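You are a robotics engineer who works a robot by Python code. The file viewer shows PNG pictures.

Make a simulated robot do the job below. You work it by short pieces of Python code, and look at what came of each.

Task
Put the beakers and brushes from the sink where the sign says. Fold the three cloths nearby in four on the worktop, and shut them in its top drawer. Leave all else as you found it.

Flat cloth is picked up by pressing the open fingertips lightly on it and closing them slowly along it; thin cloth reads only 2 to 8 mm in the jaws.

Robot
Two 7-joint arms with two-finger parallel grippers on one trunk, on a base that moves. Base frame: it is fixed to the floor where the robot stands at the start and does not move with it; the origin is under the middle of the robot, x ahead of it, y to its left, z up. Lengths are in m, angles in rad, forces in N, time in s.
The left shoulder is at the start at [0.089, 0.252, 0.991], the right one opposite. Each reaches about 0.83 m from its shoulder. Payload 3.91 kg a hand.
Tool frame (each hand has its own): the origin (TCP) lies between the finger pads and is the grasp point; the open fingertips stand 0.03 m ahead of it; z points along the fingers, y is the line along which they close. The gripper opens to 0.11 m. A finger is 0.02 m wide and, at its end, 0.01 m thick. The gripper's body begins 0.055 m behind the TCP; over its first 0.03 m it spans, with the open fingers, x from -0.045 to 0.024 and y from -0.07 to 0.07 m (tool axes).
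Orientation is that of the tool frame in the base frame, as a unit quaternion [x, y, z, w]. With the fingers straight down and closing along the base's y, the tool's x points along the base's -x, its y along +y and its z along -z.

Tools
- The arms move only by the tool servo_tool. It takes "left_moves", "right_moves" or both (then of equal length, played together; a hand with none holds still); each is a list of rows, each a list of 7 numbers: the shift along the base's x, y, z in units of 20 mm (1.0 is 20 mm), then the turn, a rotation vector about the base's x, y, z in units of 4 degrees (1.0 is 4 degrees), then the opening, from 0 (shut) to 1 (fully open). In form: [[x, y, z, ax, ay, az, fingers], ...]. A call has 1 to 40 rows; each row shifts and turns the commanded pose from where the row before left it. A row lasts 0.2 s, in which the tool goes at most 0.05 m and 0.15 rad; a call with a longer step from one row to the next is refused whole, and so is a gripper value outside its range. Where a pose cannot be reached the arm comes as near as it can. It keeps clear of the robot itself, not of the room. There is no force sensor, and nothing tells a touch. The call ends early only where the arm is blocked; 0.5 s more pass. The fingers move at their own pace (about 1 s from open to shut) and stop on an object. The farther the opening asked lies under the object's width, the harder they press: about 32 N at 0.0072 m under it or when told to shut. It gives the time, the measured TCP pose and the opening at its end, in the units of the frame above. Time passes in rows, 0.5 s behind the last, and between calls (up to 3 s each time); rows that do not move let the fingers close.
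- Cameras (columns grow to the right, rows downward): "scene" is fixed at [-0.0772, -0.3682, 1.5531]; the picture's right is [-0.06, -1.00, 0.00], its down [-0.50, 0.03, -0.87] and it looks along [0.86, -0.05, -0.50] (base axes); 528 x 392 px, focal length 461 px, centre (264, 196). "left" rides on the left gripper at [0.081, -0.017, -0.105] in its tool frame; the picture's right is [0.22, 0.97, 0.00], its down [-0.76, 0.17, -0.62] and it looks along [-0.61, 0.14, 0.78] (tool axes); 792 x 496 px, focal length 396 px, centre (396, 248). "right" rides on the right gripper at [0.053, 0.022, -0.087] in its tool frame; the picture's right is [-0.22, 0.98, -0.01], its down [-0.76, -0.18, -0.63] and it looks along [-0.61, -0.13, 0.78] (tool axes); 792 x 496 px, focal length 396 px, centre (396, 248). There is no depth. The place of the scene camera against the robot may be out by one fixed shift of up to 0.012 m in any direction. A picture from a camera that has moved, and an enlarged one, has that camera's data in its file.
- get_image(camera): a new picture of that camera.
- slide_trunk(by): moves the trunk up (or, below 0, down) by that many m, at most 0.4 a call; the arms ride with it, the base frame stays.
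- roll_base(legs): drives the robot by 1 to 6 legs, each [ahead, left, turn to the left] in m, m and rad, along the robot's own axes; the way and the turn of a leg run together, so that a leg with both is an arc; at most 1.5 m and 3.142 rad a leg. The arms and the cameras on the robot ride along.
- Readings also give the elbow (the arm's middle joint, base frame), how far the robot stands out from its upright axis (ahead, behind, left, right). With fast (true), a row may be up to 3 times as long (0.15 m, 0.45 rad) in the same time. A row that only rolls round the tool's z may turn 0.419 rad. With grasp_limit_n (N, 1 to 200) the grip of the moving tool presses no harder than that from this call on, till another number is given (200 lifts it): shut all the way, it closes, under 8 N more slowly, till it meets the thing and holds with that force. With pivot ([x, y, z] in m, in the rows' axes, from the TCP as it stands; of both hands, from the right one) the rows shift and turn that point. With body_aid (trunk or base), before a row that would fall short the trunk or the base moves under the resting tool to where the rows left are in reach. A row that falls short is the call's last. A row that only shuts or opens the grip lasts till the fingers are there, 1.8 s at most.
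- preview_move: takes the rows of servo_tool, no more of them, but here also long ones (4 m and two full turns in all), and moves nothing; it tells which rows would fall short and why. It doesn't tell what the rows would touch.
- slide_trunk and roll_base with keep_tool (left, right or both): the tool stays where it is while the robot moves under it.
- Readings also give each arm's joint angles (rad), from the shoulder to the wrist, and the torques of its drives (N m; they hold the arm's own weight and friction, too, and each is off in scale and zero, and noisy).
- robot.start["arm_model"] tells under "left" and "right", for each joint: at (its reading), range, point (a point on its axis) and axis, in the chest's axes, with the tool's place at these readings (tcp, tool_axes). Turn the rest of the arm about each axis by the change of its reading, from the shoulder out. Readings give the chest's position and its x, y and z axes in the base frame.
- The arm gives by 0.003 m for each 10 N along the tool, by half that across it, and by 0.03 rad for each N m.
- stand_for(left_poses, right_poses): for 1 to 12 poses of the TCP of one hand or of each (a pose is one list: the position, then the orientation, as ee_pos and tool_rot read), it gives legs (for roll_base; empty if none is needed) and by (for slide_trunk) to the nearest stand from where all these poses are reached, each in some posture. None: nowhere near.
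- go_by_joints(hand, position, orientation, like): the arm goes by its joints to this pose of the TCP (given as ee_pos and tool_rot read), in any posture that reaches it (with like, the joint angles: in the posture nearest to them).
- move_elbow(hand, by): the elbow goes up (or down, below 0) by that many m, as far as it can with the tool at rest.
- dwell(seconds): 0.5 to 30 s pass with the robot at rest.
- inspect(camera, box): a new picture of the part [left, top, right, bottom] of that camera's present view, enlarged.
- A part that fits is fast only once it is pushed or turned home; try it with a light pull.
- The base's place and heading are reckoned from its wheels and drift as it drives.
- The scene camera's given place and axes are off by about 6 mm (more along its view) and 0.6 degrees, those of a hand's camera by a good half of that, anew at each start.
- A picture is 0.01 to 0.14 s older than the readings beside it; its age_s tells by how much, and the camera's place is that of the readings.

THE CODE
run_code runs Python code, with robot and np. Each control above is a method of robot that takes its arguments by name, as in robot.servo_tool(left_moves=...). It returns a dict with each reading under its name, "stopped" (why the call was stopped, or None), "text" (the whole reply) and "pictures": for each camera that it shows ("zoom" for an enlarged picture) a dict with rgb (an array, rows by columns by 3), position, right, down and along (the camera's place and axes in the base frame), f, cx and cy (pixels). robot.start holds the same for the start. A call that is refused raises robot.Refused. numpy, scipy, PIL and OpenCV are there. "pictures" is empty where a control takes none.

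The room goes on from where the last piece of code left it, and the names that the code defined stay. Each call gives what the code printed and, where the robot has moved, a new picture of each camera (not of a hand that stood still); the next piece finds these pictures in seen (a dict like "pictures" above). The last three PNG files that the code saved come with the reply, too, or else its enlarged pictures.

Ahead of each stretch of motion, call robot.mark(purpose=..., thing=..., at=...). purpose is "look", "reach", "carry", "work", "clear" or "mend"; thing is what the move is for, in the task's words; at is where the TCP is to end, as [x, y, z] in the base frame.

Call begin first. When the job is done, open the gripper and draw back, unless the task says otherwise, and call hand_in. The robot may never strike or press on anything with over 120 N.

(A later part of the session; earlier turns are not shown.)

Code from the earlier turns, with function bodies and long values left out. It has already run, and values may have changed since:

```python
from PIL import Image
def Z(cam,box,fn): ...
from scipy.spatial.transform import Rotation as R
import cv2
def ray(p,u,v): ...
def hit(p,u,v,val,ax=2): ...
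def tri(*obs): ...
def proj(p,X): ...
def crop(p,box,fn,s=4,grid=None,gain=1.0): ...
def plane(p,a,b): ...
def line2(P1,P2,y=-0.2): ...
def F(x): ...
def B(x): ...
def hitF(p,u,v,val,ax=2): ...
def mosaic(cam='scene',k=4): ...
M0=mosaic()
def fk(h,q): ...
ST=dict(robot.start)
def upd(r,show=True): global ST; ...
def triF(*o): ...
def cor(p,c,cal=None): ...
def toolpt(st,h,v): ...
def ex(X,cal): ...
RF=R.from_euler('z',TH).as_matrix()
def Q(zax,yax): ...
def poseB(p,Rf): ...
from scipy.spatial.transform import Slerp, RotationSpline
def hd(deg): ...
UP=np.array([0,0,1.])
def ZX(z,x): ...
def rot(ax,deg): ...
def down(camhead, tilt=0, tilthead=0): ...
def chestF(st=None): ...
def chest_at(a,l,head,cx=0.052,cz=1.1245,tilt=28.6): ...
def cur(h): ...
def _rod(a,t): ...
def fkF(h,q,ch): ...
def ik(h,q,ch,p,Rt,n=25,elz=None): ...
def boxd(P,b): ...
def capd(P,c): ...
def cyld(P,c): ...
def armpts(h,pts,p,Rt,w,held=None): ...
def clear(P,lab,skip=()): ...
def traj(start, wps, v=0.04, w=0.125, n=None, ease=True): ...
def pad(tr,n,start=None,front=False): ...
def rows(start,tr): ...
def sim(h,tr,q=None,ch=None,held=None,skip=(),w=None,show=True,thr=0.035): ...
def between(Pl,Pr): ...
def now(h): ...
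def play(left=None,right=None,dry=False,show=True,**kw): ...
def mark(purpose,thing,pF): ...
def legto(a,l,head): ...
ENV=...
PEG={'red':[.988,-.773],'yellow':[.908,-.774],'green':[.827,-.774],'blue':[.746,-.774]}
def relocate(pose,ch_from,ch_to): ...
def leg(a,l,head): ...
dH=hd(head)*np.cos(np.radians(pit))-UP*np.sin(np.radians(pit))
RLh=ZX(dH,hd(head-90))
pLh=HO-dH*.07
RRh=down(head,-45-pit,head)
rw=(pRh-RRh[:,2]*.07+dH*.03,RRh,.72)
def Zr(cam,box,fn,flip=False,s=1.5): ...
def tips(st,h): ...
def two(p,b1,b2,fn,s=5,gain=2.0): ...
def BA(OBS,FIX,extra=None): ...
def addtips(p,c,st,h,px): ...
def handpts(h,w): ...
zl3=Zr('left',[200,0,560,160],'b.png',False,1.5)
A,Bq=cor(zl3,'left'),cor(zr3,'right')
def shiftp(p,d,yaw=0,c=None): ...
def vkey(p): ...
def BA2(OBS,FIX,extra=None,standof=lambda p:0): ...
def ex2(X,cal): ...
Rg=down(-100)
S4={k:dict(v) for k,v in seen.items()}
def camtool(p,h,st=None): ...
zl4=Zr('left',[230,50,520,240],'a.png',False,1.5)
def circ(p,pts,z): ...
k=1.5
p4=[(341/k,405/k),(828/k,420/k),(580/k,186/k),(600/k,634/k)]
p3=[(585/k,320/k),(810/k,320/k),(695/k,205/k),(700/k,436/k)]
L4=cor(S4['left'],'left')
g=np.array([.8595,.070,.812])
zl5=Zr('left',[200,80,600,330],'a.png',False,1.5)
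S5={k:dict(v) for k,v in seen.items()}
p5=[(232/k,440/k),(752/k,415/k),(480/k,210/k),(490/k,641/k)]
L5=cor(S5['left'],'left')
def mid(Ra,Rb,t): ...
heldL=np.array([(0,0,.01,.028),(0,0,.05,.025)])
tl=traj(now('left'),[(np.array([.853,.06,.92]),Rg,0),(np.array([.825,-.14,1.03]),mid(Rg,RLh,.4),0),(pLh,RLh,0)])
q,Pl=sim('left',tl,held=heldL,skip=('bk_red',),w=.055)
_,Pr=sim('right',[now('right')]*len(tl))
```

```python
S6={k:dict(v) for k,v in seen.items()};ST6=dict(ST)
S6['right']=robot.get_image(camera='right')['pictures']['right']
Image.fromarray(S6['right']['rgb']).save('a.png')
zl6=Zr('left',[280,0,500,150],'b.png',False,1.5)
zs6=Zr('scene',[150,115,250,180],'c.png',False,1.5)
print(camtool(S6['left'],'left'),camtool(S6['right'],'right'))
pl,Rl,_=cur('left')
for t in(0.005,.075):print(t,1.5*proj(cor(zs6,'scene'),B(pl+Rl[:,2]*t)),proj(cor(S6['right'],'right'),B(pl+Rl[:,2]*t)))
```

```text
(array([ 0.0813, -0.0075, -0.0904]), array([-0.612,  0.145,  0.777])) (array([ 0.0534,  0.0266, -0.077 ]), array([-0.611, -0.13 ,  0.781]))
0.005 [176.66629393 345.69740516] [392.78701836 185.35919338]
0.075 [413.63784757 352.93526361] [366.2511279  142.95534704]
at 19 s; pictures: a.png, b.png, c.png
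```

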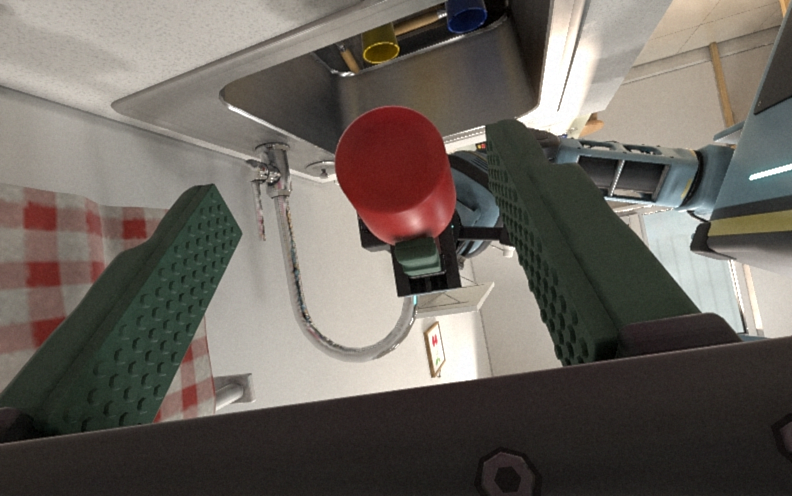

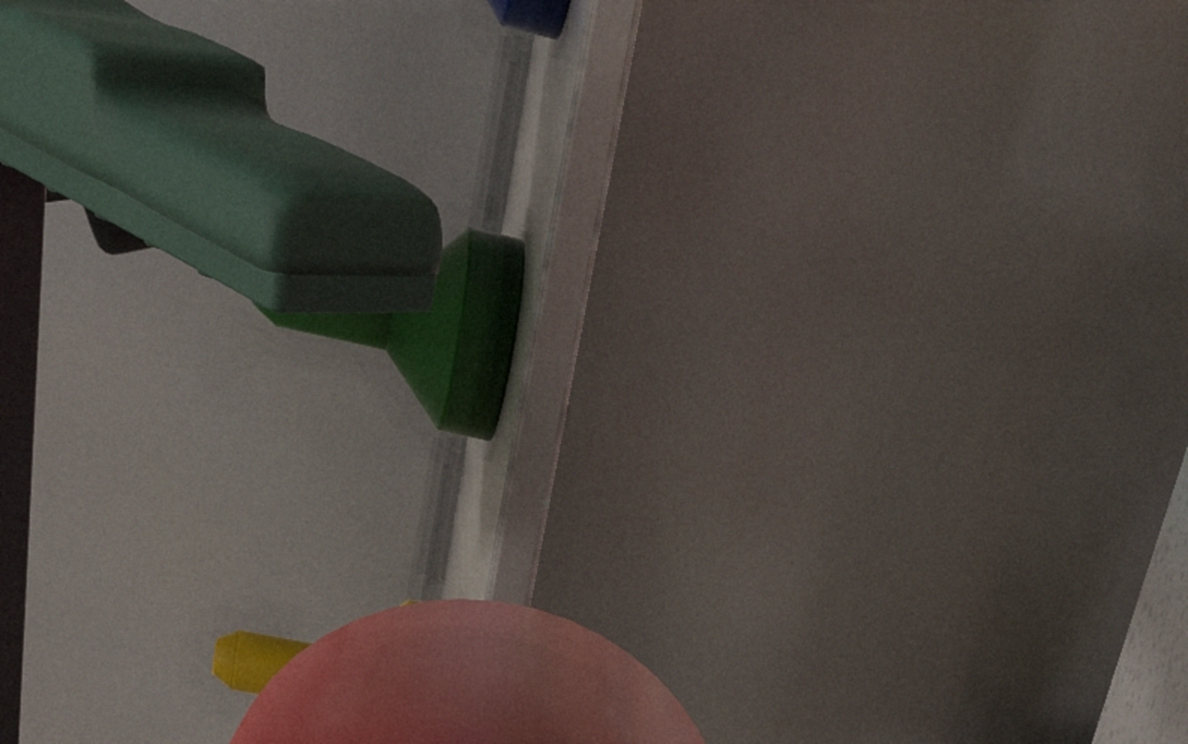

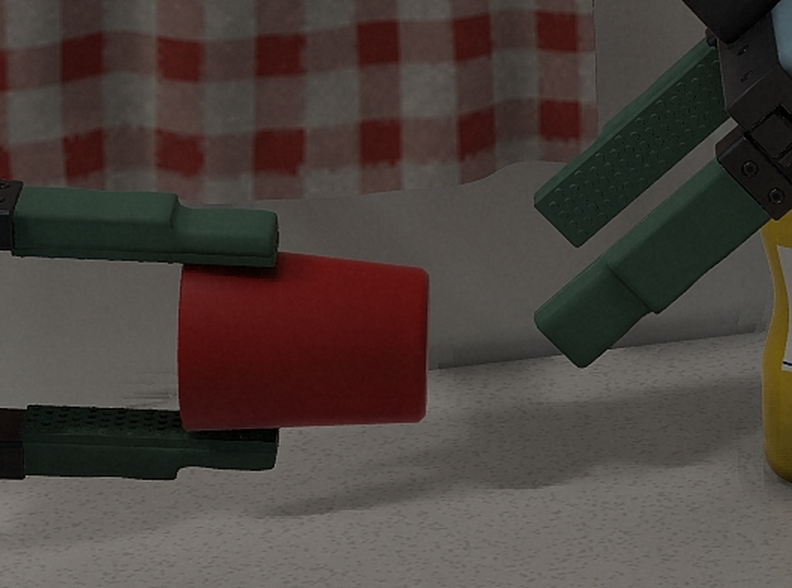

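```python
ZS=cor(zs6,'scene');R6=cor(S6['right'],'right');ZL6=cor(zl6,'left');M=cor(M0,'scene')
print([(1.5*proj(ZS,X)).round(1).tolist() for X in tips(ST,'right')],[proj(R6,X).round(1).tolist() for X in tips(ST,'right')])
print('base',triF((ZS,424/k,344/k),(R6,390.5,158.5)),'pred',pl+Rl[:,2]*.078)
o,d=ray(R6,390.5,158.5);print('by size',F(o+d*.045*395.8/107/(d@R6['along'])))
print('left upper fingertip',[proj(R6,X).round(1).tolist() for X in tips(ST,'left')])
print('right near tip from left',[(1.5*proj(ZL6,X)).round(1).tolist() for X in tips(ST,'right')])
print('yellow tip',triF((M,1267,483),(ZL6,213/k,656/k)))
print('green base',triF((M,1310,609),(ZL6,508/k,340/k)))
print('pink BR',triF((M,1102,750),(cor(S6['left'],'left'),495,236)))
print('pink BR by z',hitF(cor(S6['left'],'left'),495,236,.911),hitF(M,1102,750,.911))
```

```text
[[575.3, 239.9], [530.9, 195.1], [580.3, 347.8], [533.1, 301.0]] [[211.2, 183.0], [242.1, 235.9], [481.0, 123.8], [487.0, 187.4]]
base (array([ 0.8391, -0.4665,  1.0976]), [0.0011, 0.0011]) pred [ 0.84852721 -0.46755016  1.08909668]
by size [ 0.8421 -0.4575  1.0962]
left upper fingertip [[412.8, 220.5], [374.8, 227.6], [395.7, 120.3], [359.1, 128.4]]
right near tip from left [[259.8, 893.9], [116.9, 932.3], [343.0, 166.6], [166.3, 161.2]]
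yellow tip (array([ 0.9164, -0.7787,  1.1198]), [0.0019, 0.0019])
green base (array([ 0.836 , -0.7804,  1.0628]), [0.0003, 0.0003])
pink BR (array([ 0.9807, -0.6874,  0.8984]), [0.0009, 0.0009])
pink BR by z [ 0.9707 -0.6655  0.911 ] [ 0.9571 -0.6801  0.911 ]
at 19 s; pictures: none, as the robot has not moved
```

```python
baseH=np.array([.8397,-.465,1.0975]);pRh=baseH-dH*.010
tr=traj(now('right'),[(pRh,RRh,.72)],v=.03);tr+=[(pRh,RRh,.72),(pRh,RRh,0)]
sim('right',tr,w=.08)
mark('reach','red beaker',pRh)
r=play(None,tr,grasp_limit_n=14)
zs=Zr('scene',[150,115,250,180],'c.png',False,1.5)
```

```text
right 7 rows err 0.0001 q [-0.3, 2.05, 0.87, 1.74, 2.69, -1.09, -1.19] elb [ 0.52 -0.7   1.22] margin j5 0.16 {}
t 22.3 stopped None
left F [ 0.8612 -0.391   1.0956] z [-0.17 -0.98 -0.08] y [ 0.01  0.08 -1.  ] open 0.0542 q [1.68, 0.04, -1.02, 1.38, -1.2, 0.71, -2.37] elb [0.77 0.06 1.01]
right F [ 0.8414 -0.4555  1.0979] z [ 0.13  0.76 -0.64] y [-0.98  0.17  0.  ] open 0.0485 q [-0.3, 2.05, 0.87, 1.74, 2.69, -1.09, -1.19] elb [ 0.52 -0.7   1.22]
base F [ 0.3676 -0.1482] -5.1 chest [ 0.4163 -0.1522  1.1262] tilt 28.5 out [0.58, 0.3, 0.32, 0.61] [-0.38, 0.134]
 miss right [ 0.  -0.3 -0.5] 0.24
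at 22 s; pictures: scene, right, c.png
```

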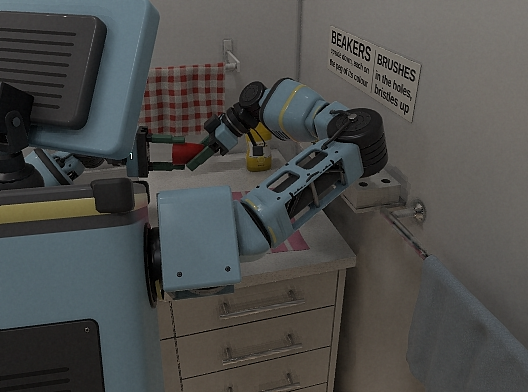

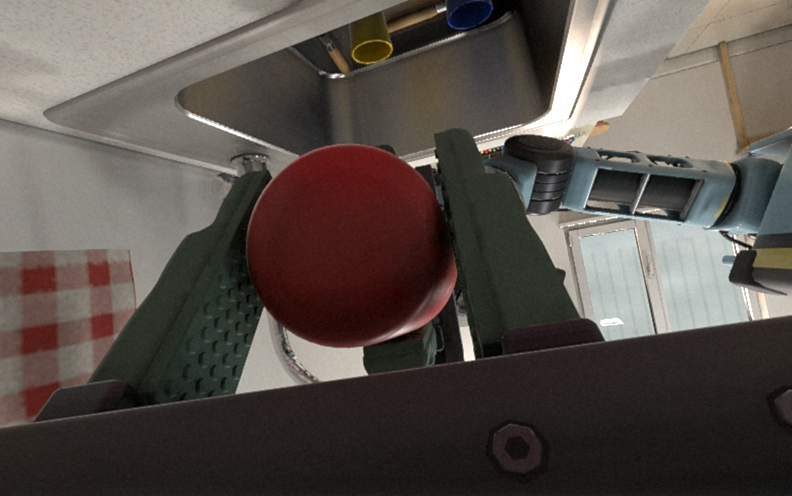

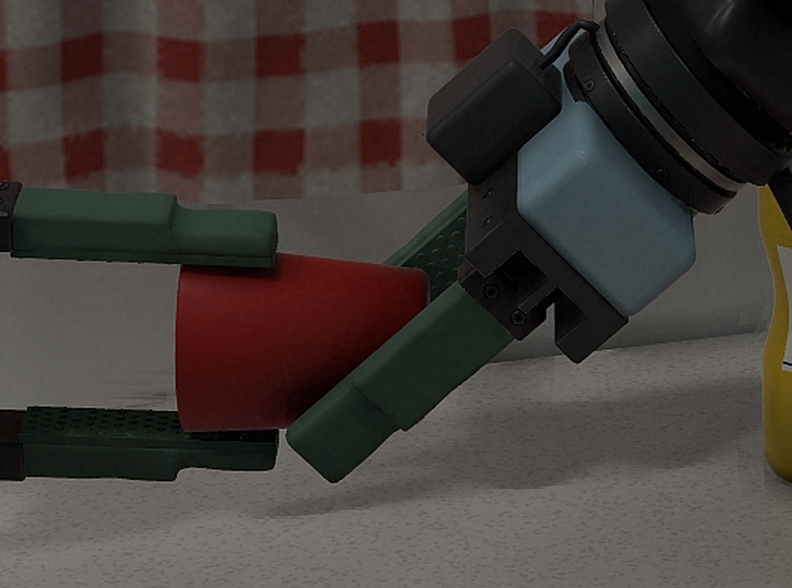

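```python
del ENV['bk_red']
BK={'red':[.86,.072],'yellow':[.953,-.033],'green':[.978,-.154],'blue':[.818,-.038]}
for c in('yellow','green','blue'): ENV['bk_'+c]=('y',BK[c]+[.029,.737,.81])
ENV['floor']=('b',[.6,1.2,-.3,.2,0,.738])
uR=RRh.T@(-dH)   # beaker axis (base->mouth) in right tool frame
heldR=np.array([np.r_[uR*t,.027] for t in(.01,.037)])
print(uR)
def left_to(c,camh,back=.055,up=.048):
    g=np.r_[BK[c],.812];Rg=down(camh);lk=g+hd(camh)*back+UP*up
    return [(pLh-dH*.035+UP*.0,RLh,.74),(np.array([.815,-.19,1.03]),mid(RLh,Rg,.55),.74),(lk+hd(camh)*.045+UP*.06,mid(RLh,Rg,.95),.74),(lk,Rg,.74)]
def right_to(c,ph=-65):
    Rp=down(ph,45,ph);pp=np.r_[PEG[c],1.134+.085]
    return [(pRh+dH*.04+UP*.004,RRh,0),(np.array([(pRh[0]+pp[0])/2,-.63,1.19]),mid(RRh,Rp,.6),0),(pp,Rp,0)]
sL=(now('left')[0],now('left')[1],.74)
tl=[sL]+traj(sL,left_to('yellow',-140));tr=[now('right')]+traj(now('right'),right_to('red'))
n=max(len(tl),len(tr));tl=pad(tl,n);tr=pad(tr,n)
q,Pl=sim('left',tl);_,Pr=sim('right',tr,held=heldR,w=.049);print(between(Pl[4:],Pr[4:]))
play(tl,tr,dry=True)
```

```text
[-7.07106781e-01 -6.29683872e-18  7.07106781e-01]
left 19 rows err 0.0000 q [2.04, 0.5, -1.73, 1.6, -1.6, 1.4, -1.25] elb [0.77 0.2  1.1 ] margin j2 0.44 {'front': (0.025, 'elbow', 1), 'lefttop': (0.018, 'elbow', 2), 'tap1': (0.009, 'fore', 2), 'bk_blue': (0.033, 'hand', 18)}
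right 19 rows err 0.0000 q [-0.44, 2.53, 0.91, 0.71, 1.43, -1.37, -2.12] elb [ 0.64 -0.6   1.27] margin j2 0.03 {'wallR': (0.024, 'hand', 17), 'peg_red': (0.028, 'hand', 16)}
(0.172, 0)
preview 19 every row is in reach
at 22 s; pictures: scene
```

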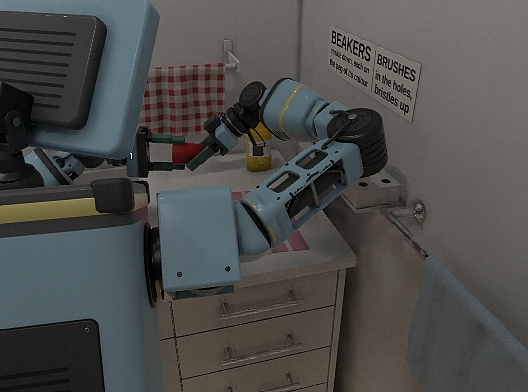

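```python
def left_to(c,camh,back=.055,up=.048):
    g=np.r_[BK[c],.812];Rg=down(camh);lk=g+hd(camh)*back+UP*up
    return [(np.array([.815,-.27,1.06]),mid(RLh,Rg,.4),.74),(lk+hd(camh)*.05+UP*.07,mid(RLh,Rg,.92),.74),(lk,Rg,.74)]
def right_to(c,ph=-60,up=.078):
    Rp=down(ph,45,ph);pp=np.r_[PEG[c],1.134+up]
    return [(pRh+dH*.045+UP*.004,RRh,0),(np.array([(pRh[0]+pp[0])/2,-.63,1.185]),mid(RRh,Rp,.6),0),(pp,Rp,0)]
tl=[sL]*3+traj(sL,left_to('yellow',-140));tr=[now('right')]+traj(now('right'),right_to('red'))
n=max(len(tl),len(tr));tl=pad(tl,n);tr=pad(tr,n)
q,Pl=sim('left',tl);_,Pr=sim('right',tr,held=heldR,w=.049);print(between(Pl[3:],Pr[3:]))
if 'every row' in play(tl,tr,dry=True):
    mark('carry','red beaker',np.r_[PEG['red'],1.134]);play(tl,tr)
```

```text
left 20 rows err 0.0000 q [2.09, 0.49, -1.79, 1.6, -1.56, 1.36, -1.25] elb [0.77 0.2  1.12] margin j2 0.44 {'front': (0.026, 'elbow', 0), 'tap1': (0.013, 'hand', 17), 'bk_blue': (0.033, 'hand', 19)}
right 20 rows err 0.0000 q [-0.34, 2.53, 0.66, 0.81, 1.63, -1.23, -2.14] elb [ 0.62 -0.6   1.29] margin j2 0.03 {'wallR': (0.022, 'hand', 17), 'peg_red': (0.021, 'hand', 16)}
(0.066, 0)
preview 20 every row is in reach
t 27.2 stopped None
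left F [ 0.912  -0.0685  0.8598] z [-0.  0. -1.] y [-0.64  0.77  0.  ] open 0.0813 q [2.09, 0.48, -1.79, 1.59, -1.56, 1.36, -1.26] elb [0.77 0.2  1.12]
right F [ 0.9882 -0.7726  1.2124] z [ 0.35 -0.61 -0.71] y [-0.86 -0.5   0.  ] open 0.0483 q [-0.39, 2.5, 0.82, 0.81, 1.5, -1.29, -2.14] elb [ 0.62 -0.61  1.28]
base F [ 0.3676 -0.1482] -5.1 chest [ 0.4162 -0.1522  1.1255] tilt 28.5 out [0.72, 0.3, 0.45, 0.61] [-0.38, 0.134]
 miss left [ 1.2 -0.1 -0.2] 0.27
 miss right [0.2 0.4 0.4] 0.15
at 27 s; pictures: scene, right, left
```

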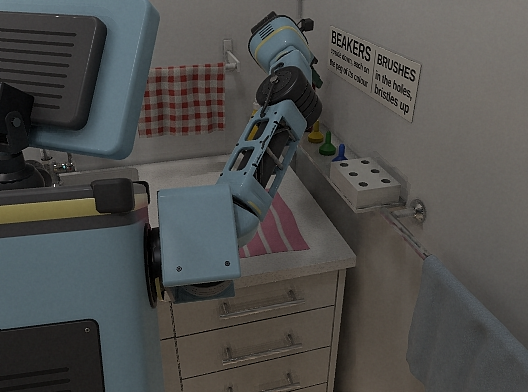

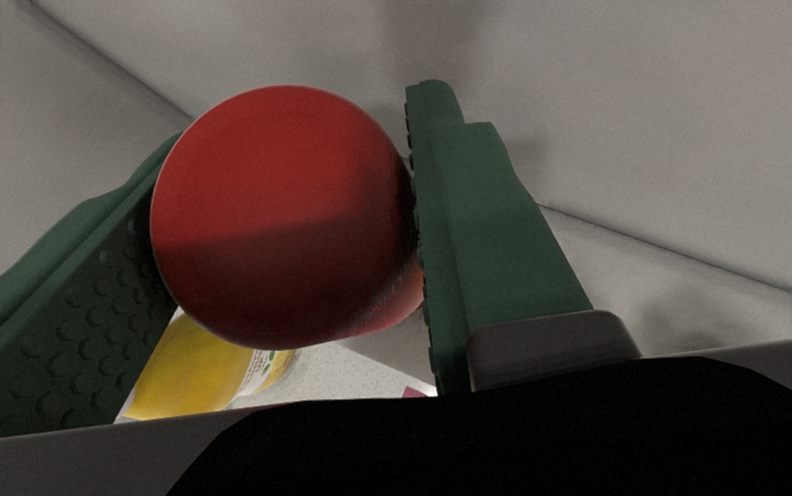

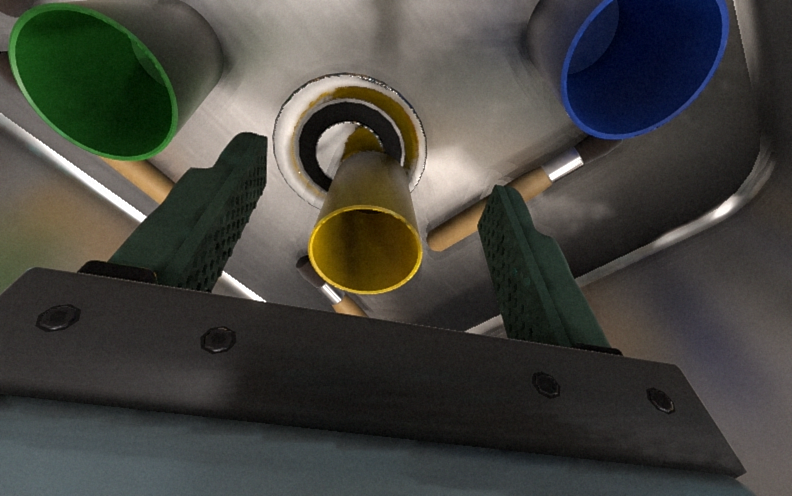

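```python
S7={k:dict(v) for k,v in seen.items()};ST7=dict(ST)
print(camtool(S7['left'],'left'),camtool(S7['right'],'right'))
R7=cor(S7['right'],'right');L7=cor(S7['left'],'left')
print([proj(R7,X).round(1).tolist() for X in tips(ST,'right')],[proj(L7,X).round(1).tolist() for X in tips(ST,'left')])
def overlay(p,segs,fn,gain=1.0,pts=()):
    a=np.clip(p['rgb']*float(gain),0,255).astype(np.uint8).copy();s=1.5;a=cv2.resize(a,None,fx=s,fy=s)
    for A_,B_ in segs:
        P=[B(np.array(A_)+(np.array(B_)-A_)*t) for t in np.linspace(0,1,30)];P=[proj(p,X)*s for X in P if (X-p['position'])@p['along']>.02]
        for u,v in zip(P[:-1],P[1:]):
            if np.abs(np.r_[u,v]).max()<1e4:cv2.line(a,tuple(int(x) for x in u),tuple(int(x) for x in v),(0,255,255),1)
    for X in pts: cv2.circle(a,tuple(int(x) for x in proj(p,B(X))*s),3,(255,0,255),-1)
    Image.fromarray(a).save(fn)
zs_=1.0705
segs=[((.555,-.835,zs_),(1.022,-.833,zs_)),((.558,-.726,zs_),(1.024,-.722,zs_)),((1.022,-.833,zs_),(1.024,-.722,zs_)),((1.222,-.833,.6),(1.222,-.833,1.3)),((.6,-.765,.91),(1.22,-.765,.91))]
overlay(R7,segs,'a.png',1.2,[(.965,-.680,.911),np.r_[PEG['red'],1.125],np.r_[PEG['red'],1.07],np.r_[PEG['yellow'],1.125]])
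zs7=Zr('scene',[270,30,370,170],'b.png',False,2)
```

```text
(array([ 0.0713, -0.0119, -0.1037]), array([-0.609,  0.141,  0.78 ])) (array([ 0.0359,  0.0302, -0.0649]), array([-0.614, -0.119,  0.78 ]))
[[198.3, 131.2], [236.0, 201.2], [395.8, 88.0], [411.8, 167.3]] [[268.6, 137.3], [267.7, 187.8], [494.7, 182.1], [476.3, 225.6]]
at 27 s; pictures: a.png, b.png
```

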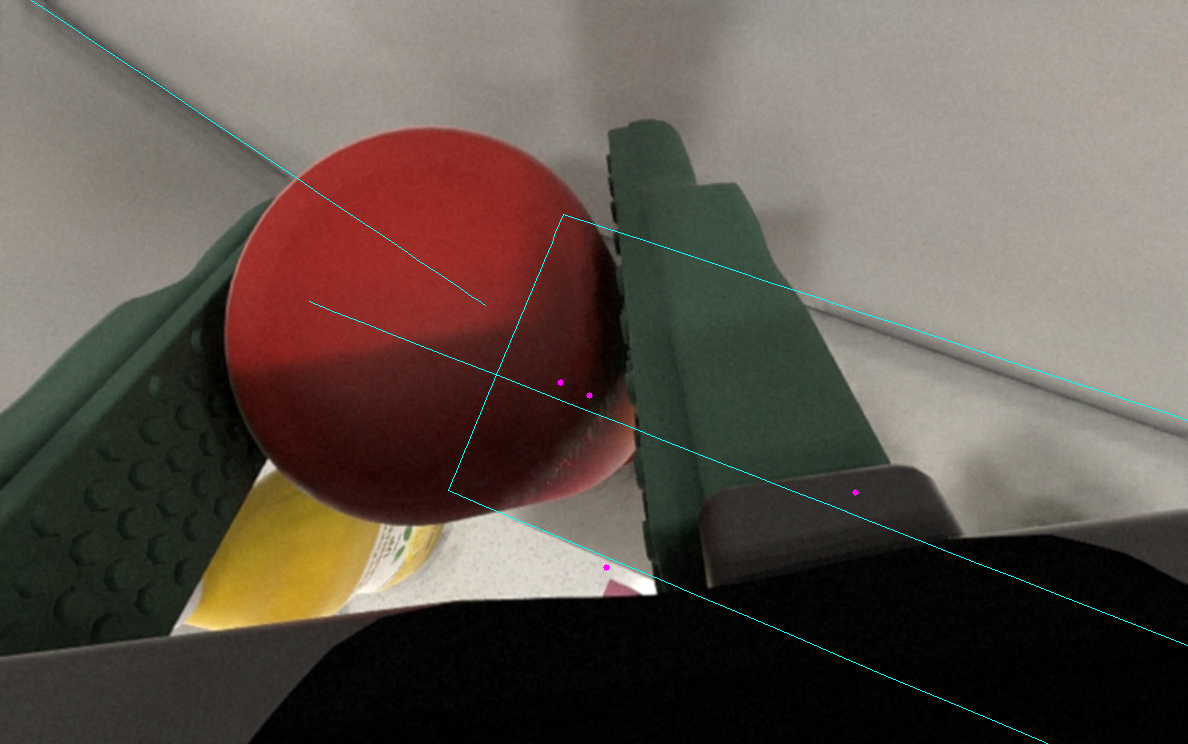

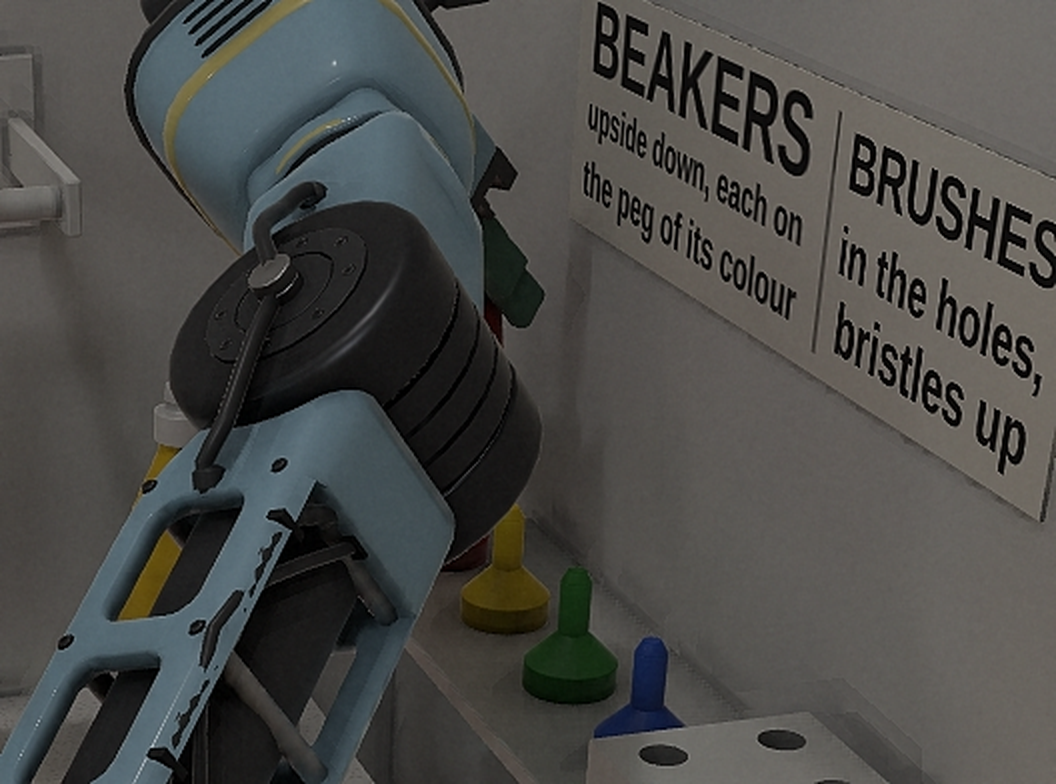

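```python
print([(2*proj(cor(zs7,'scene'),X)).round(1).tolist() for X in tips(ST,'right')])
def ring(c,ax,r,n=36):
    ax=np.array(ax,float);ax/=np.linalg.norm(ax);e=np.cross(ax,[.3,.5,.2]);e/=np.linalg.norm(e);f=np.cross(ax,e)
    P=[np.array(c)+r*(e*np.cos(t)+f*np.sin(t)) for t in np.linspace(0,2*np.pi,n+1)];return list(zip(P[:-1],P[1:]))
pr,Rr,_=cur('right');u=Rr@uR
zr7=robot.inspect(camera='right',box=[120,60,620,420])['pictures']['zoom']
overlay(cor(zr7,'right'),ring(pr-u*.010,u,.0225)+ring(pr+u*.063,u,.0277)+ring(np.r_[PEG['red'],1.0705],UP,.0215),'a.png',1.5)
overlay(cor(zs7,'scene'),ring(pr-u*.010,u,.0225)+ring(pr+u*.063,u,.0277)+sum([ring(np.r_[PEG[c],1.0705],UP,.0215) for c in PEG],[]),'b.png',1.8)
PY=[(307.5,248),(422.5,250),(366,205.5),(366,293.5)];PG=[(9,48),(178,108),(60,3),(125,160),(140,30),(40,122)];PB=[(562,90),(728,30),(613,138),(680,108),(580,25)]
for z in(.802,.807,.812):print(z,circ(L7,PY,z),circ(L7,PG,z),circ(L7,PB,z))
```

```text
[[450.5, 275.6], [430.7, 310.3], [528.4, 295.0], [508.2, 330.6]]
0.802 (array([ 0.9534, -0.0307]), np.float64(0.058)) (array([ 0.9813, -0.1547]), np.float64(0.0593)) (array([ 0.8142, -0.0374]), np.float64(0.0573))
0.807 (array([ 0.9505, -0.0337]), np.float64(0.0561)) (array([ 0.9775, -0.1537]), np.float64(0.0574)) (array([ 0.8157, -0.0401]), np.float64(0.0555))
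0.812 (array([ 0.9477, -0.0367]), np.float64(0.0543)) (array([ 0.9737, -0.1527]), np.float64(0.0555)) (array([ 0.8173, -0.0429]), np.float64(0.0537))
at 27 s; pictures: a.png, b.png
```

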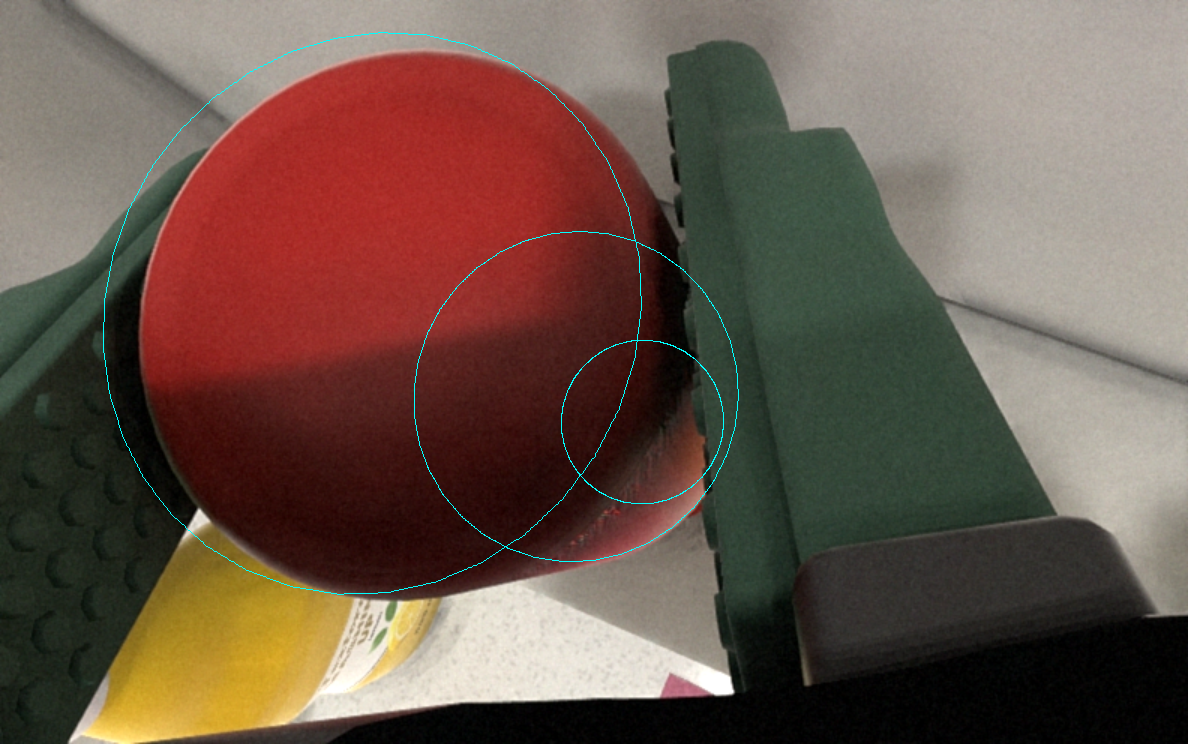

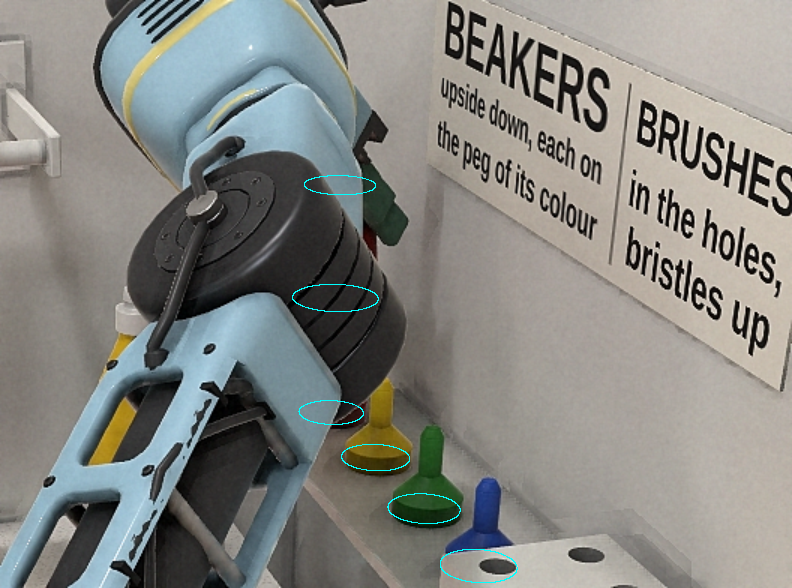

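```python
Z7=cor(zr7,'right');M=cor(M0,'scene')
def lineF(P1,P2,a):
    n=np.array([RF.T@P1[0],RF.T@P2[0],[1,0,0]]);x=np.linalg.solve(n,[P1[1],P2[1],a]);d=np.cross(n[0],n[1]);return x.round(4),(d/d[0]).round(3)
print('front',lineF(plane(Z7,(510,583)/np.array(1.5),(728,676)/np.array(1.5)),plane(M,(1137,506),(1423,834)),.98))
print('back',lineF(plane(R7,(540,204),(792,292)),plane(M,(1283,492),(1622,808)),.93))
for z in(1.062,1.066,1.07,1.074):
    print(z,[hitF(M,u_,v,z)[:2].tolist() for u_,v in[(1222,517),(1264,560),(1310,609)]],'front',hitF(M,1137,506,z)[:2],hitF(Z7,510/1.5,583/1.5,z)[:2],'back',hitF(M,1283,492,z)[:2],hitF(R7,540,204,z)[:2],hitF(R7,792,292,z)[:2],'pegedge',hitF(Z7,698/1.5,515/1.5,z+.01)[:2])
print('pink',triF((M,1102,750),(Z7,671/1.5,673/1.5)))
```

```text
front (array([ 0.98  , -0.7215,  1.0716]), array([ 1.   ,  0.006, -0.001]))
back (array([ 0.93  , -0.8292,  1.0728]), array([ 1.   , -0.017, -0.022]))
1.062 [[0.9997, -0.7803], [0.919, -0.7811], [0.8369, -0.7809]] front [ 1.0366 -0.7288] [ 1.0071 -0.719 ] back [ 1.0336 -0.8398] [ 0.9258 -0.8322] [ 0.7993 -0.8308] pegedge [ 0.9654 -0.7559]
1.066 [[0.9903, -0.7768], [0.9102, -0.7776], [0.8288, -0.7773]] front [ 1.0268 -0.7256] [ 1.0061 -0.72  ] back [ 1.0238 -0.8358] [ 0.9263 -0.8311] [ 0.8022 -0.8297] pegedge [ 0.9652 -0.7562]
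1.07 [[0.9809, -0.7732], [0.9015, -0.774], [0.8207, -0.7737]] front [ 1.0171 -0.7225] [ 1.0051 -0.7209] back [ 1.0141 -0.8317] [ 0.9268 -0.83  ] [ 0.805  -0.8286] pegedge [ 0.965  -0.7565]
1.074 [[0.9715, -0.7696], [0.8927, -0.7704], [0.8126, -0.7701]] front [ 1.0074 -0.7194] [ 1.0042 -0.7219] back [ 1.0044 -0.8277] [ 0.9273 -0.8289] [ 0.8078 -0.8275] pegedge [ 0.9648 -0.7568]
pink (array([ 0.959 , -0.6778,  0.9112]), [0.0029, 0.0029])
at 27 s; pictures: none, as the robot has not moved
```

```python
PEG={'red':[.979,-.772],'yellow':[.899,-.7725],'green':[.819,-.7725],'blue':[.739,-.7725]}
for c in PEG: ENV['peg_'+c]=('y',PEG[c]+[.012,1.07,1.126])
BK.update(yellow=[.9505,-.0337],green=[.976,-.1533],blue=[.8157,-.040])
for c in('yellow','green','blue'): ENV['bk_'+c]=('y',BK[c]+[.029,.737,.81])
ENV['wallR']=('b',[-2,2,-2,-.83,0,3])
Rp=down(-60,45,-60);pp=np.r_[PEG['red'],1.1365]
tr=traj(now('right'),[(pp+UP*.055,Rp,0),(pp,Rp,0)],v=.018)
Rg=down(-140);g=np.r_[BK['yellow'],.812]
tl=traj(now('left'),[(g+hd(-140)*.01+UP*.022,Rg,.74),(g,Rg,.74)],n=len(tr))
sim('left',tl,skip=('bk_yellow',));sim('right',tr,held=heldR,w=.049,skip=('peg_red',))
mark('carry','red beaker',pp)
r=play(tl,tr)
zs=Zr('scene',[270,70,370,170],'c.png',False,1.5)
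```

```text
left 6 rows err 0.0000 q [2.0, 0.49, -1.82, 1.42, -1.59, 1.29, -1.42] elb [0.77 0.2  1.09] margin j6 0.65 {'tap1': (0.022, 'fore', 0), 'bk_green': (0.033, 'hand', 1)}
right 6 rows err 0.0000 q [-0.39, 2.38, 0.76, 1.08, 1.4, -1.21, -1.93] elb [ 0.6  -0.64  1.26] margin j2 0.10 {'wallR': (0.018, 'hand', 0), 'shelf': (0.003, 'hand', 5), 'peg_yellow': (0.029, 'hand', 5)}
t 28.7 stopped None
left F [ 0.9506 -0.0334  0.812 ] z [-0.  0. -1.] y [-0.64  0.77  0.  ] open 0.0813 q [2.0, 0.49, -1.81, 1.42, -1.59, 1.3, -1.43] elb [0.77 0.2  1.09]
right F [ 0.9792 -0.772   1.1361] z [ 0.35 -0.62 -0.7 ] y [-0.87 -0.5   0.  ] open 0.0483 q [-0.39, 2.38, 0.75, 1.08, 1.4, -1.21, -1.92] elb [ 0.6  -0.64  1.26]
base F [ 0.3676 -0.1482] -5.1 chest [ 0.4163 -0.1524  1.1255] tilt 28.5 out [0.71, 0.3, 0.46, 0.61] [-0.38, 0.134]
 miss left [0.1 0.3 0. ] 0.36
 miss right [ 0.2  0.  -0.4] 0.27
at 29 s; pictures: scene, right, left, c.png
```

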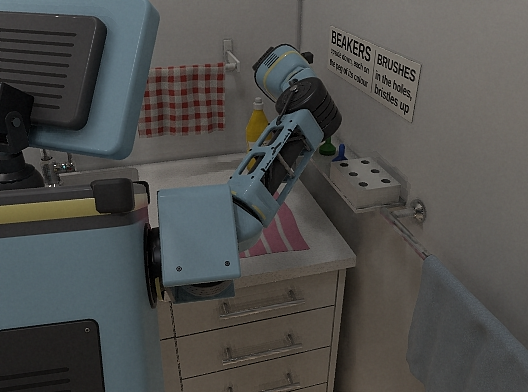

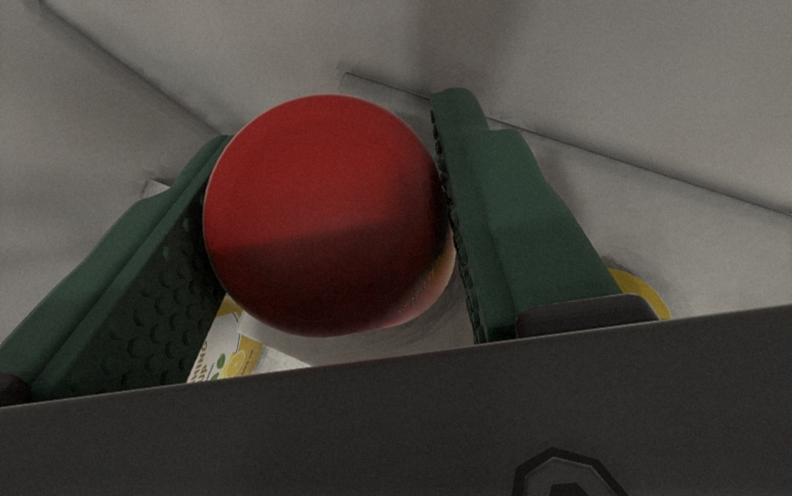

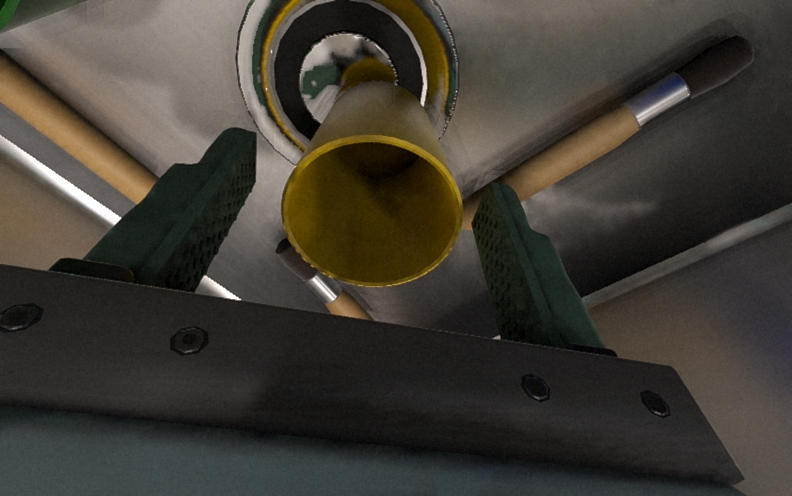

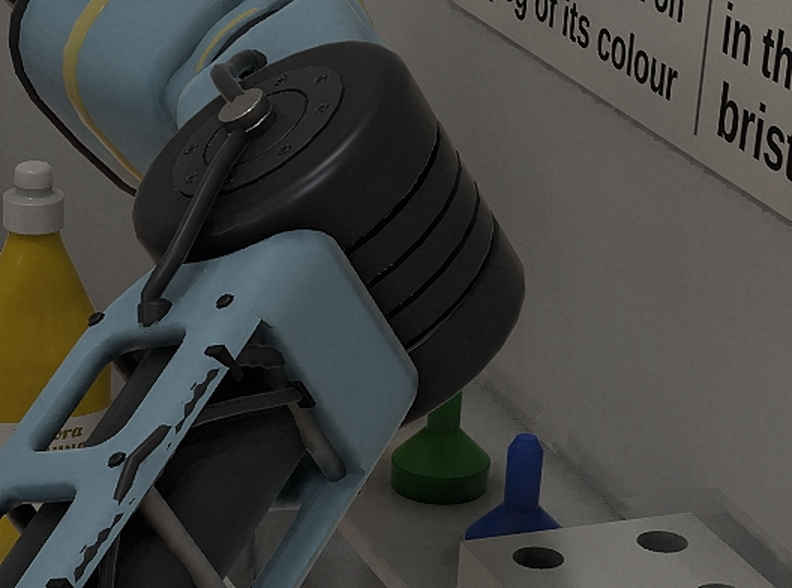

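```python
S8={k:dict(v) for k,v in seen.items()};ST8=dict(ST)
R8=cor(S8['right'],'right');L8=cor(S8['left'],'left')
print(camtool(S8['left'],'left'),camtool(S8['right'],'right'))
for z in(1.066,1.0715,1.076):print(z,hitF(R8,346,73,z),hitF(R8,150,180,z),hitF(R8,792,215,z),hitF(R8,309,366,z))
print('corner',triF((M,1137,506),(R8,150,180)),triF((M,1283,492),(R8,346,73)))
PY8=[(281.5,215),(463,218),(372,135),(372,286.5)]
for z in(.802,.807,.812):print(z,circ(L8,PY8,z))
print('L joint',triF((L7,547,172),(L8,632,114)),triF((L7,547,172),(L8,632,114),(L5,381,23),(L4,381,12),(A,714/k,47/k)))
print('BL joint',triF((L7,337,302),(L8,334,298),(A,126/k,121/k)))
print('len ferrule',[np.linalg.norm(hitF(L8,632,114,z)-hitF(L8,683,85,z)).round(4) for z in(.74,.745,.75)])
pr,Rr,_=cur('right');u=Rr@uR
overlay(R8,ring(pr-u*.010,u,.0225)+ring(pr+u*.063,u,.0277)+sum([ring(np.r_[PEG[c],1.0715+.012],UP,.0215) for c in PEG],[]),'a.png',1.5)
```

```text
(array([ 0.07  , -0.0091, -0.1018]), array([-0.61 ,  0.144,  0.779])) (array([ 0.0406,  0.0255, -0.0698]), array([-0.615, -0.124,  0.779]))
1.066 [ 1.0192 -0.8339  1.066 ] [ 1.0828 -0.7652  1.066 ] [ 0.854 -0.832  1.066] [ 0.989  -0.7219  1.066 ]
1.0715 [ 1.0166 -0.8314  1.0715] [ 1.0778 -0.7653  1.0715] [ 0.8575 -0.8296  1.0715] [ 0.9875 -0.7237  1.0715]
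1.076 [ 1.0144 -0.8294  1.076 ] [ 1.0737 -0.7654  1.076 ] [ 0.8605 -0.8276  1.076 ] [ 0.9863 -0.7251  1.076 ]
corner (array([ 1.1248, -0.7611,  1.0234]), [0.004, 0.004]) (array([ 1.018 , -0.8331,  1.0683]), [0.0002, 0.0002])
0.802 (array([ 0.9521, -0.0302]), np.float64(0.059))
0.807 (array([ 0.9497, -0.0327]), np.float64(0.0563))
0.812 (array([ 0.9474, -0.0353]), np.float64(0.0535))
L joint (array([0.8594, 0.0211, 0.748 ]), [0.0007, 0.0007]) (array([0.8585, 0.022 , 0.7465]), [0.001, 0.001, 0.0012, 0.0005, 0.0016])
BL joint (array([1.0231, 0.0186, 0.7566]), [0.0021, 0.0006, 0.0016])
len ferrule [np.float64(0.0206), np.float64(0.02), np.float64(0.0194)]
at 29 s; pictures: a.png
```

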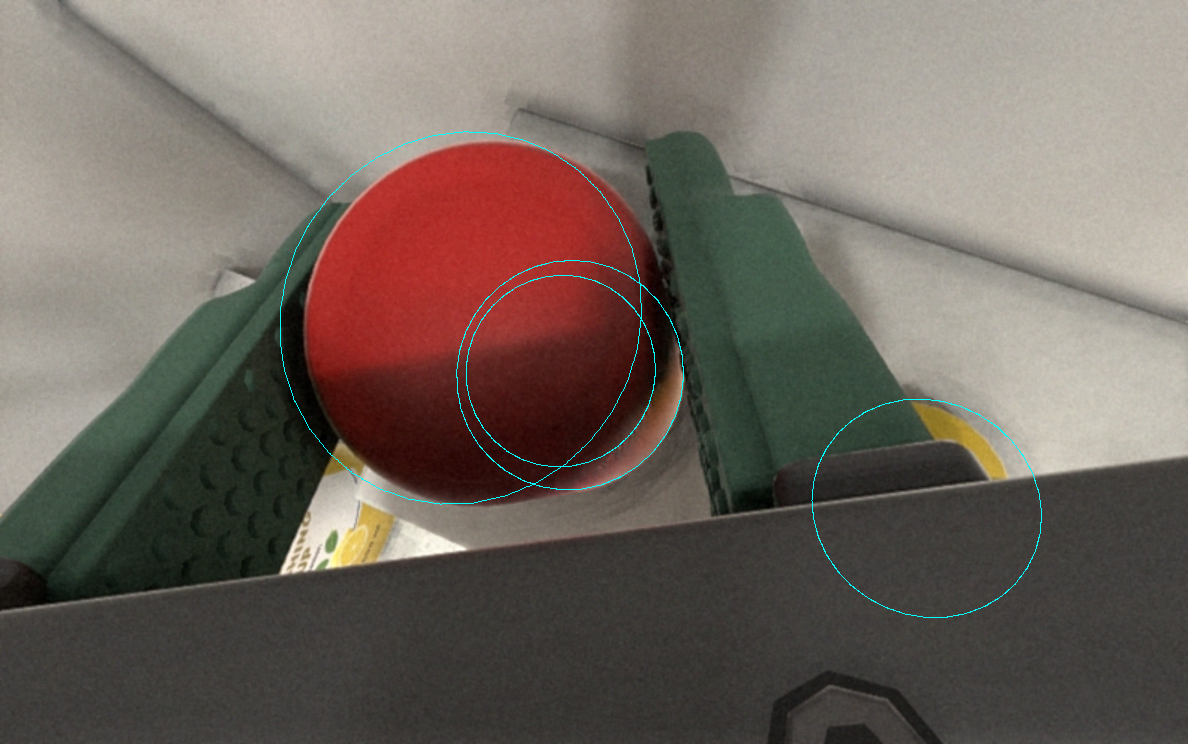

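```python
def grip(left=None,right=None,**kw):
    f=lambda h,o:None if o is None else [(now(h)[0],now(h)[1],o)]
    return play(f('left',left),f('right',right),**kw)
mark('clear','red beaker',cur('right')[0])
r=grip(0,.62,grasp_limit_n=12)
ENV['peg_red']=('y',PEG['red']+[.026,1.07,1.145])
def right_back(o=.62):
    p,Rp,_=now('right')
    return [(p-Rp[:,2]*.06,Rp,o),(np.array([(p[0]+rw[0][0])/2-.01,-.63,1.19]),mid(Rp,RRh,.45),.72),rw]
def left_out(via):
    p,Rg,_=now('left')
    return [(np.array(v),mid(Rg,RLh,t),0) for v,t in via]+[(pLh,RLh,0)]
tl=traj(now('left'),left_out([((.945,-.038,.838),0),((.875,-.105,.885),0),((.835,-.17,.985),.2),((.83,-.28,1.07),.62)]))
tr=traj(now('right'),right_back());n=max(len(tl),len(tr));tl=pad(tl,n);tr=pad(tr,n)
q,Pl=sim('left',tl,held=heldL,w=.055,skip=('bk_yellow',));_,Pr=sim('right',tr,skip=());print(between(Pl,Pr));play(tl,tr,dry=True)
```

```text
t 31.4 stopped None
left F [ 0.9503 -0.0337  0.8124] z [ 0.  0. -1.] y [-0.64  0.77 -0.  ] open 0.0546 q [2.0, 0.5, -1.81, 1.43, -1.6, 1.29, -1.42] elb [0.77 0.2  1.09]
right F [ 0.9791 -0.7719  1.1361] z [ 0.35 -0.62 -0.7 ] y [-0.87 -0.5   0.  ] open 0.0683 q [-0.39, 2.38, 0.75, 1.08, 1.4, -1.21, -1.92] elb [ 0.6  -0.64  1.26]
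base F [ 0.3676 -0.1482] -5.1 chest [ 0.4162 -0.1524  1.1255] tilt 28.5 out [0.72, 0.3, 0.46, 0.62] [-0.38, 0.134]
 miss left [-0.3 -0.3  0.4] 0.47
 miss right [-0.1  0.   0. ] 0.0
left 19 rows err 0.0001 q [1.7, 0.04, -1.04, 1.37, -1.19, 0.71, -2.38] elb [0.77 0.06 1.01] margin j2 0.44 {'front': (0.03, 'elbow', 18), 'floor': (0.021, 'hand', 0), 'tap1': (0.02, 'fore', 2)}
right 19 rows err 0.0000 q [-0.39, 1.96, 1.08, 1.53, 2.61, -1.38, -1.19] elb [ 0.51 -0.71  1.2 ] margin j2 0.19 {'wallR': (0.025, 'hand', 0), 'block': (0.028, 'elbow', 17), 'peg_red': (0.008, 'hand', 0), 'peg_yellow': (0.024, 'hand', 0)}
(0.057, 18)
preview 19 every row is in reach
at 31 s; pictures: scene, right, left
```

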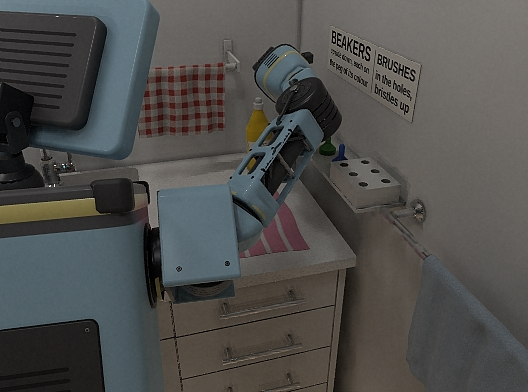

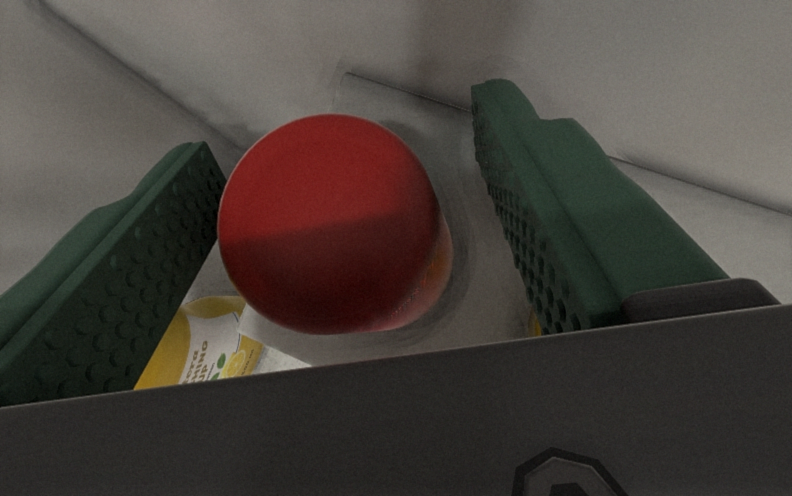

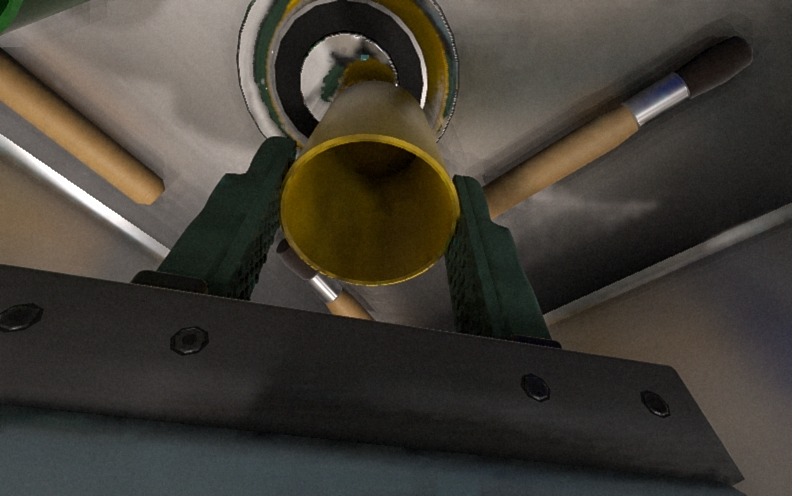

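```python
del ENV['bk_yellow']
mark('carry','yellow beaker',pLh);r=play(tl,tr)
def chk():
    zs=Zr('scene',[150,115,250,180],'c.png',False,1.5);return zs
zs=chk()
```

```text
t 35.7 stopped None
left F [ 0.8623 -0.3911  1.0958] z [-0.17 -0.98 -0.09] y [ 0.01  0.09 -1.  ] open 0.0546 q [1.7, 0.04, -1.04, 1.38, -1.19, 0.7, -2.37] elb [0.77 0.06 1.01]
right F [ 0.8369 -0.5335  1.1334] z [ 0.13  0.76 -0.64] y [-0.98  0.18  0.  ] open 0.079 q [-0.37, 1.96, 1.06, 1.53, 2.62, -1.38, -1.19] elb [ 0.51 -0.71  1.2 ]
base F [ 0.3676 -0.1482] -5.1 chest [ 0.4162 -0.1523  1.1255] tilt 28.5 out [0.58, 0.3, 0.32, 0.62] [-0.38, 0.134]
 miss left [ 0.2  0.3 -0.3] 0.33
 miss right [-0.2 -0.1  0.2] 0.35
at 36 s; pictures: scene, right, left, c.png
```

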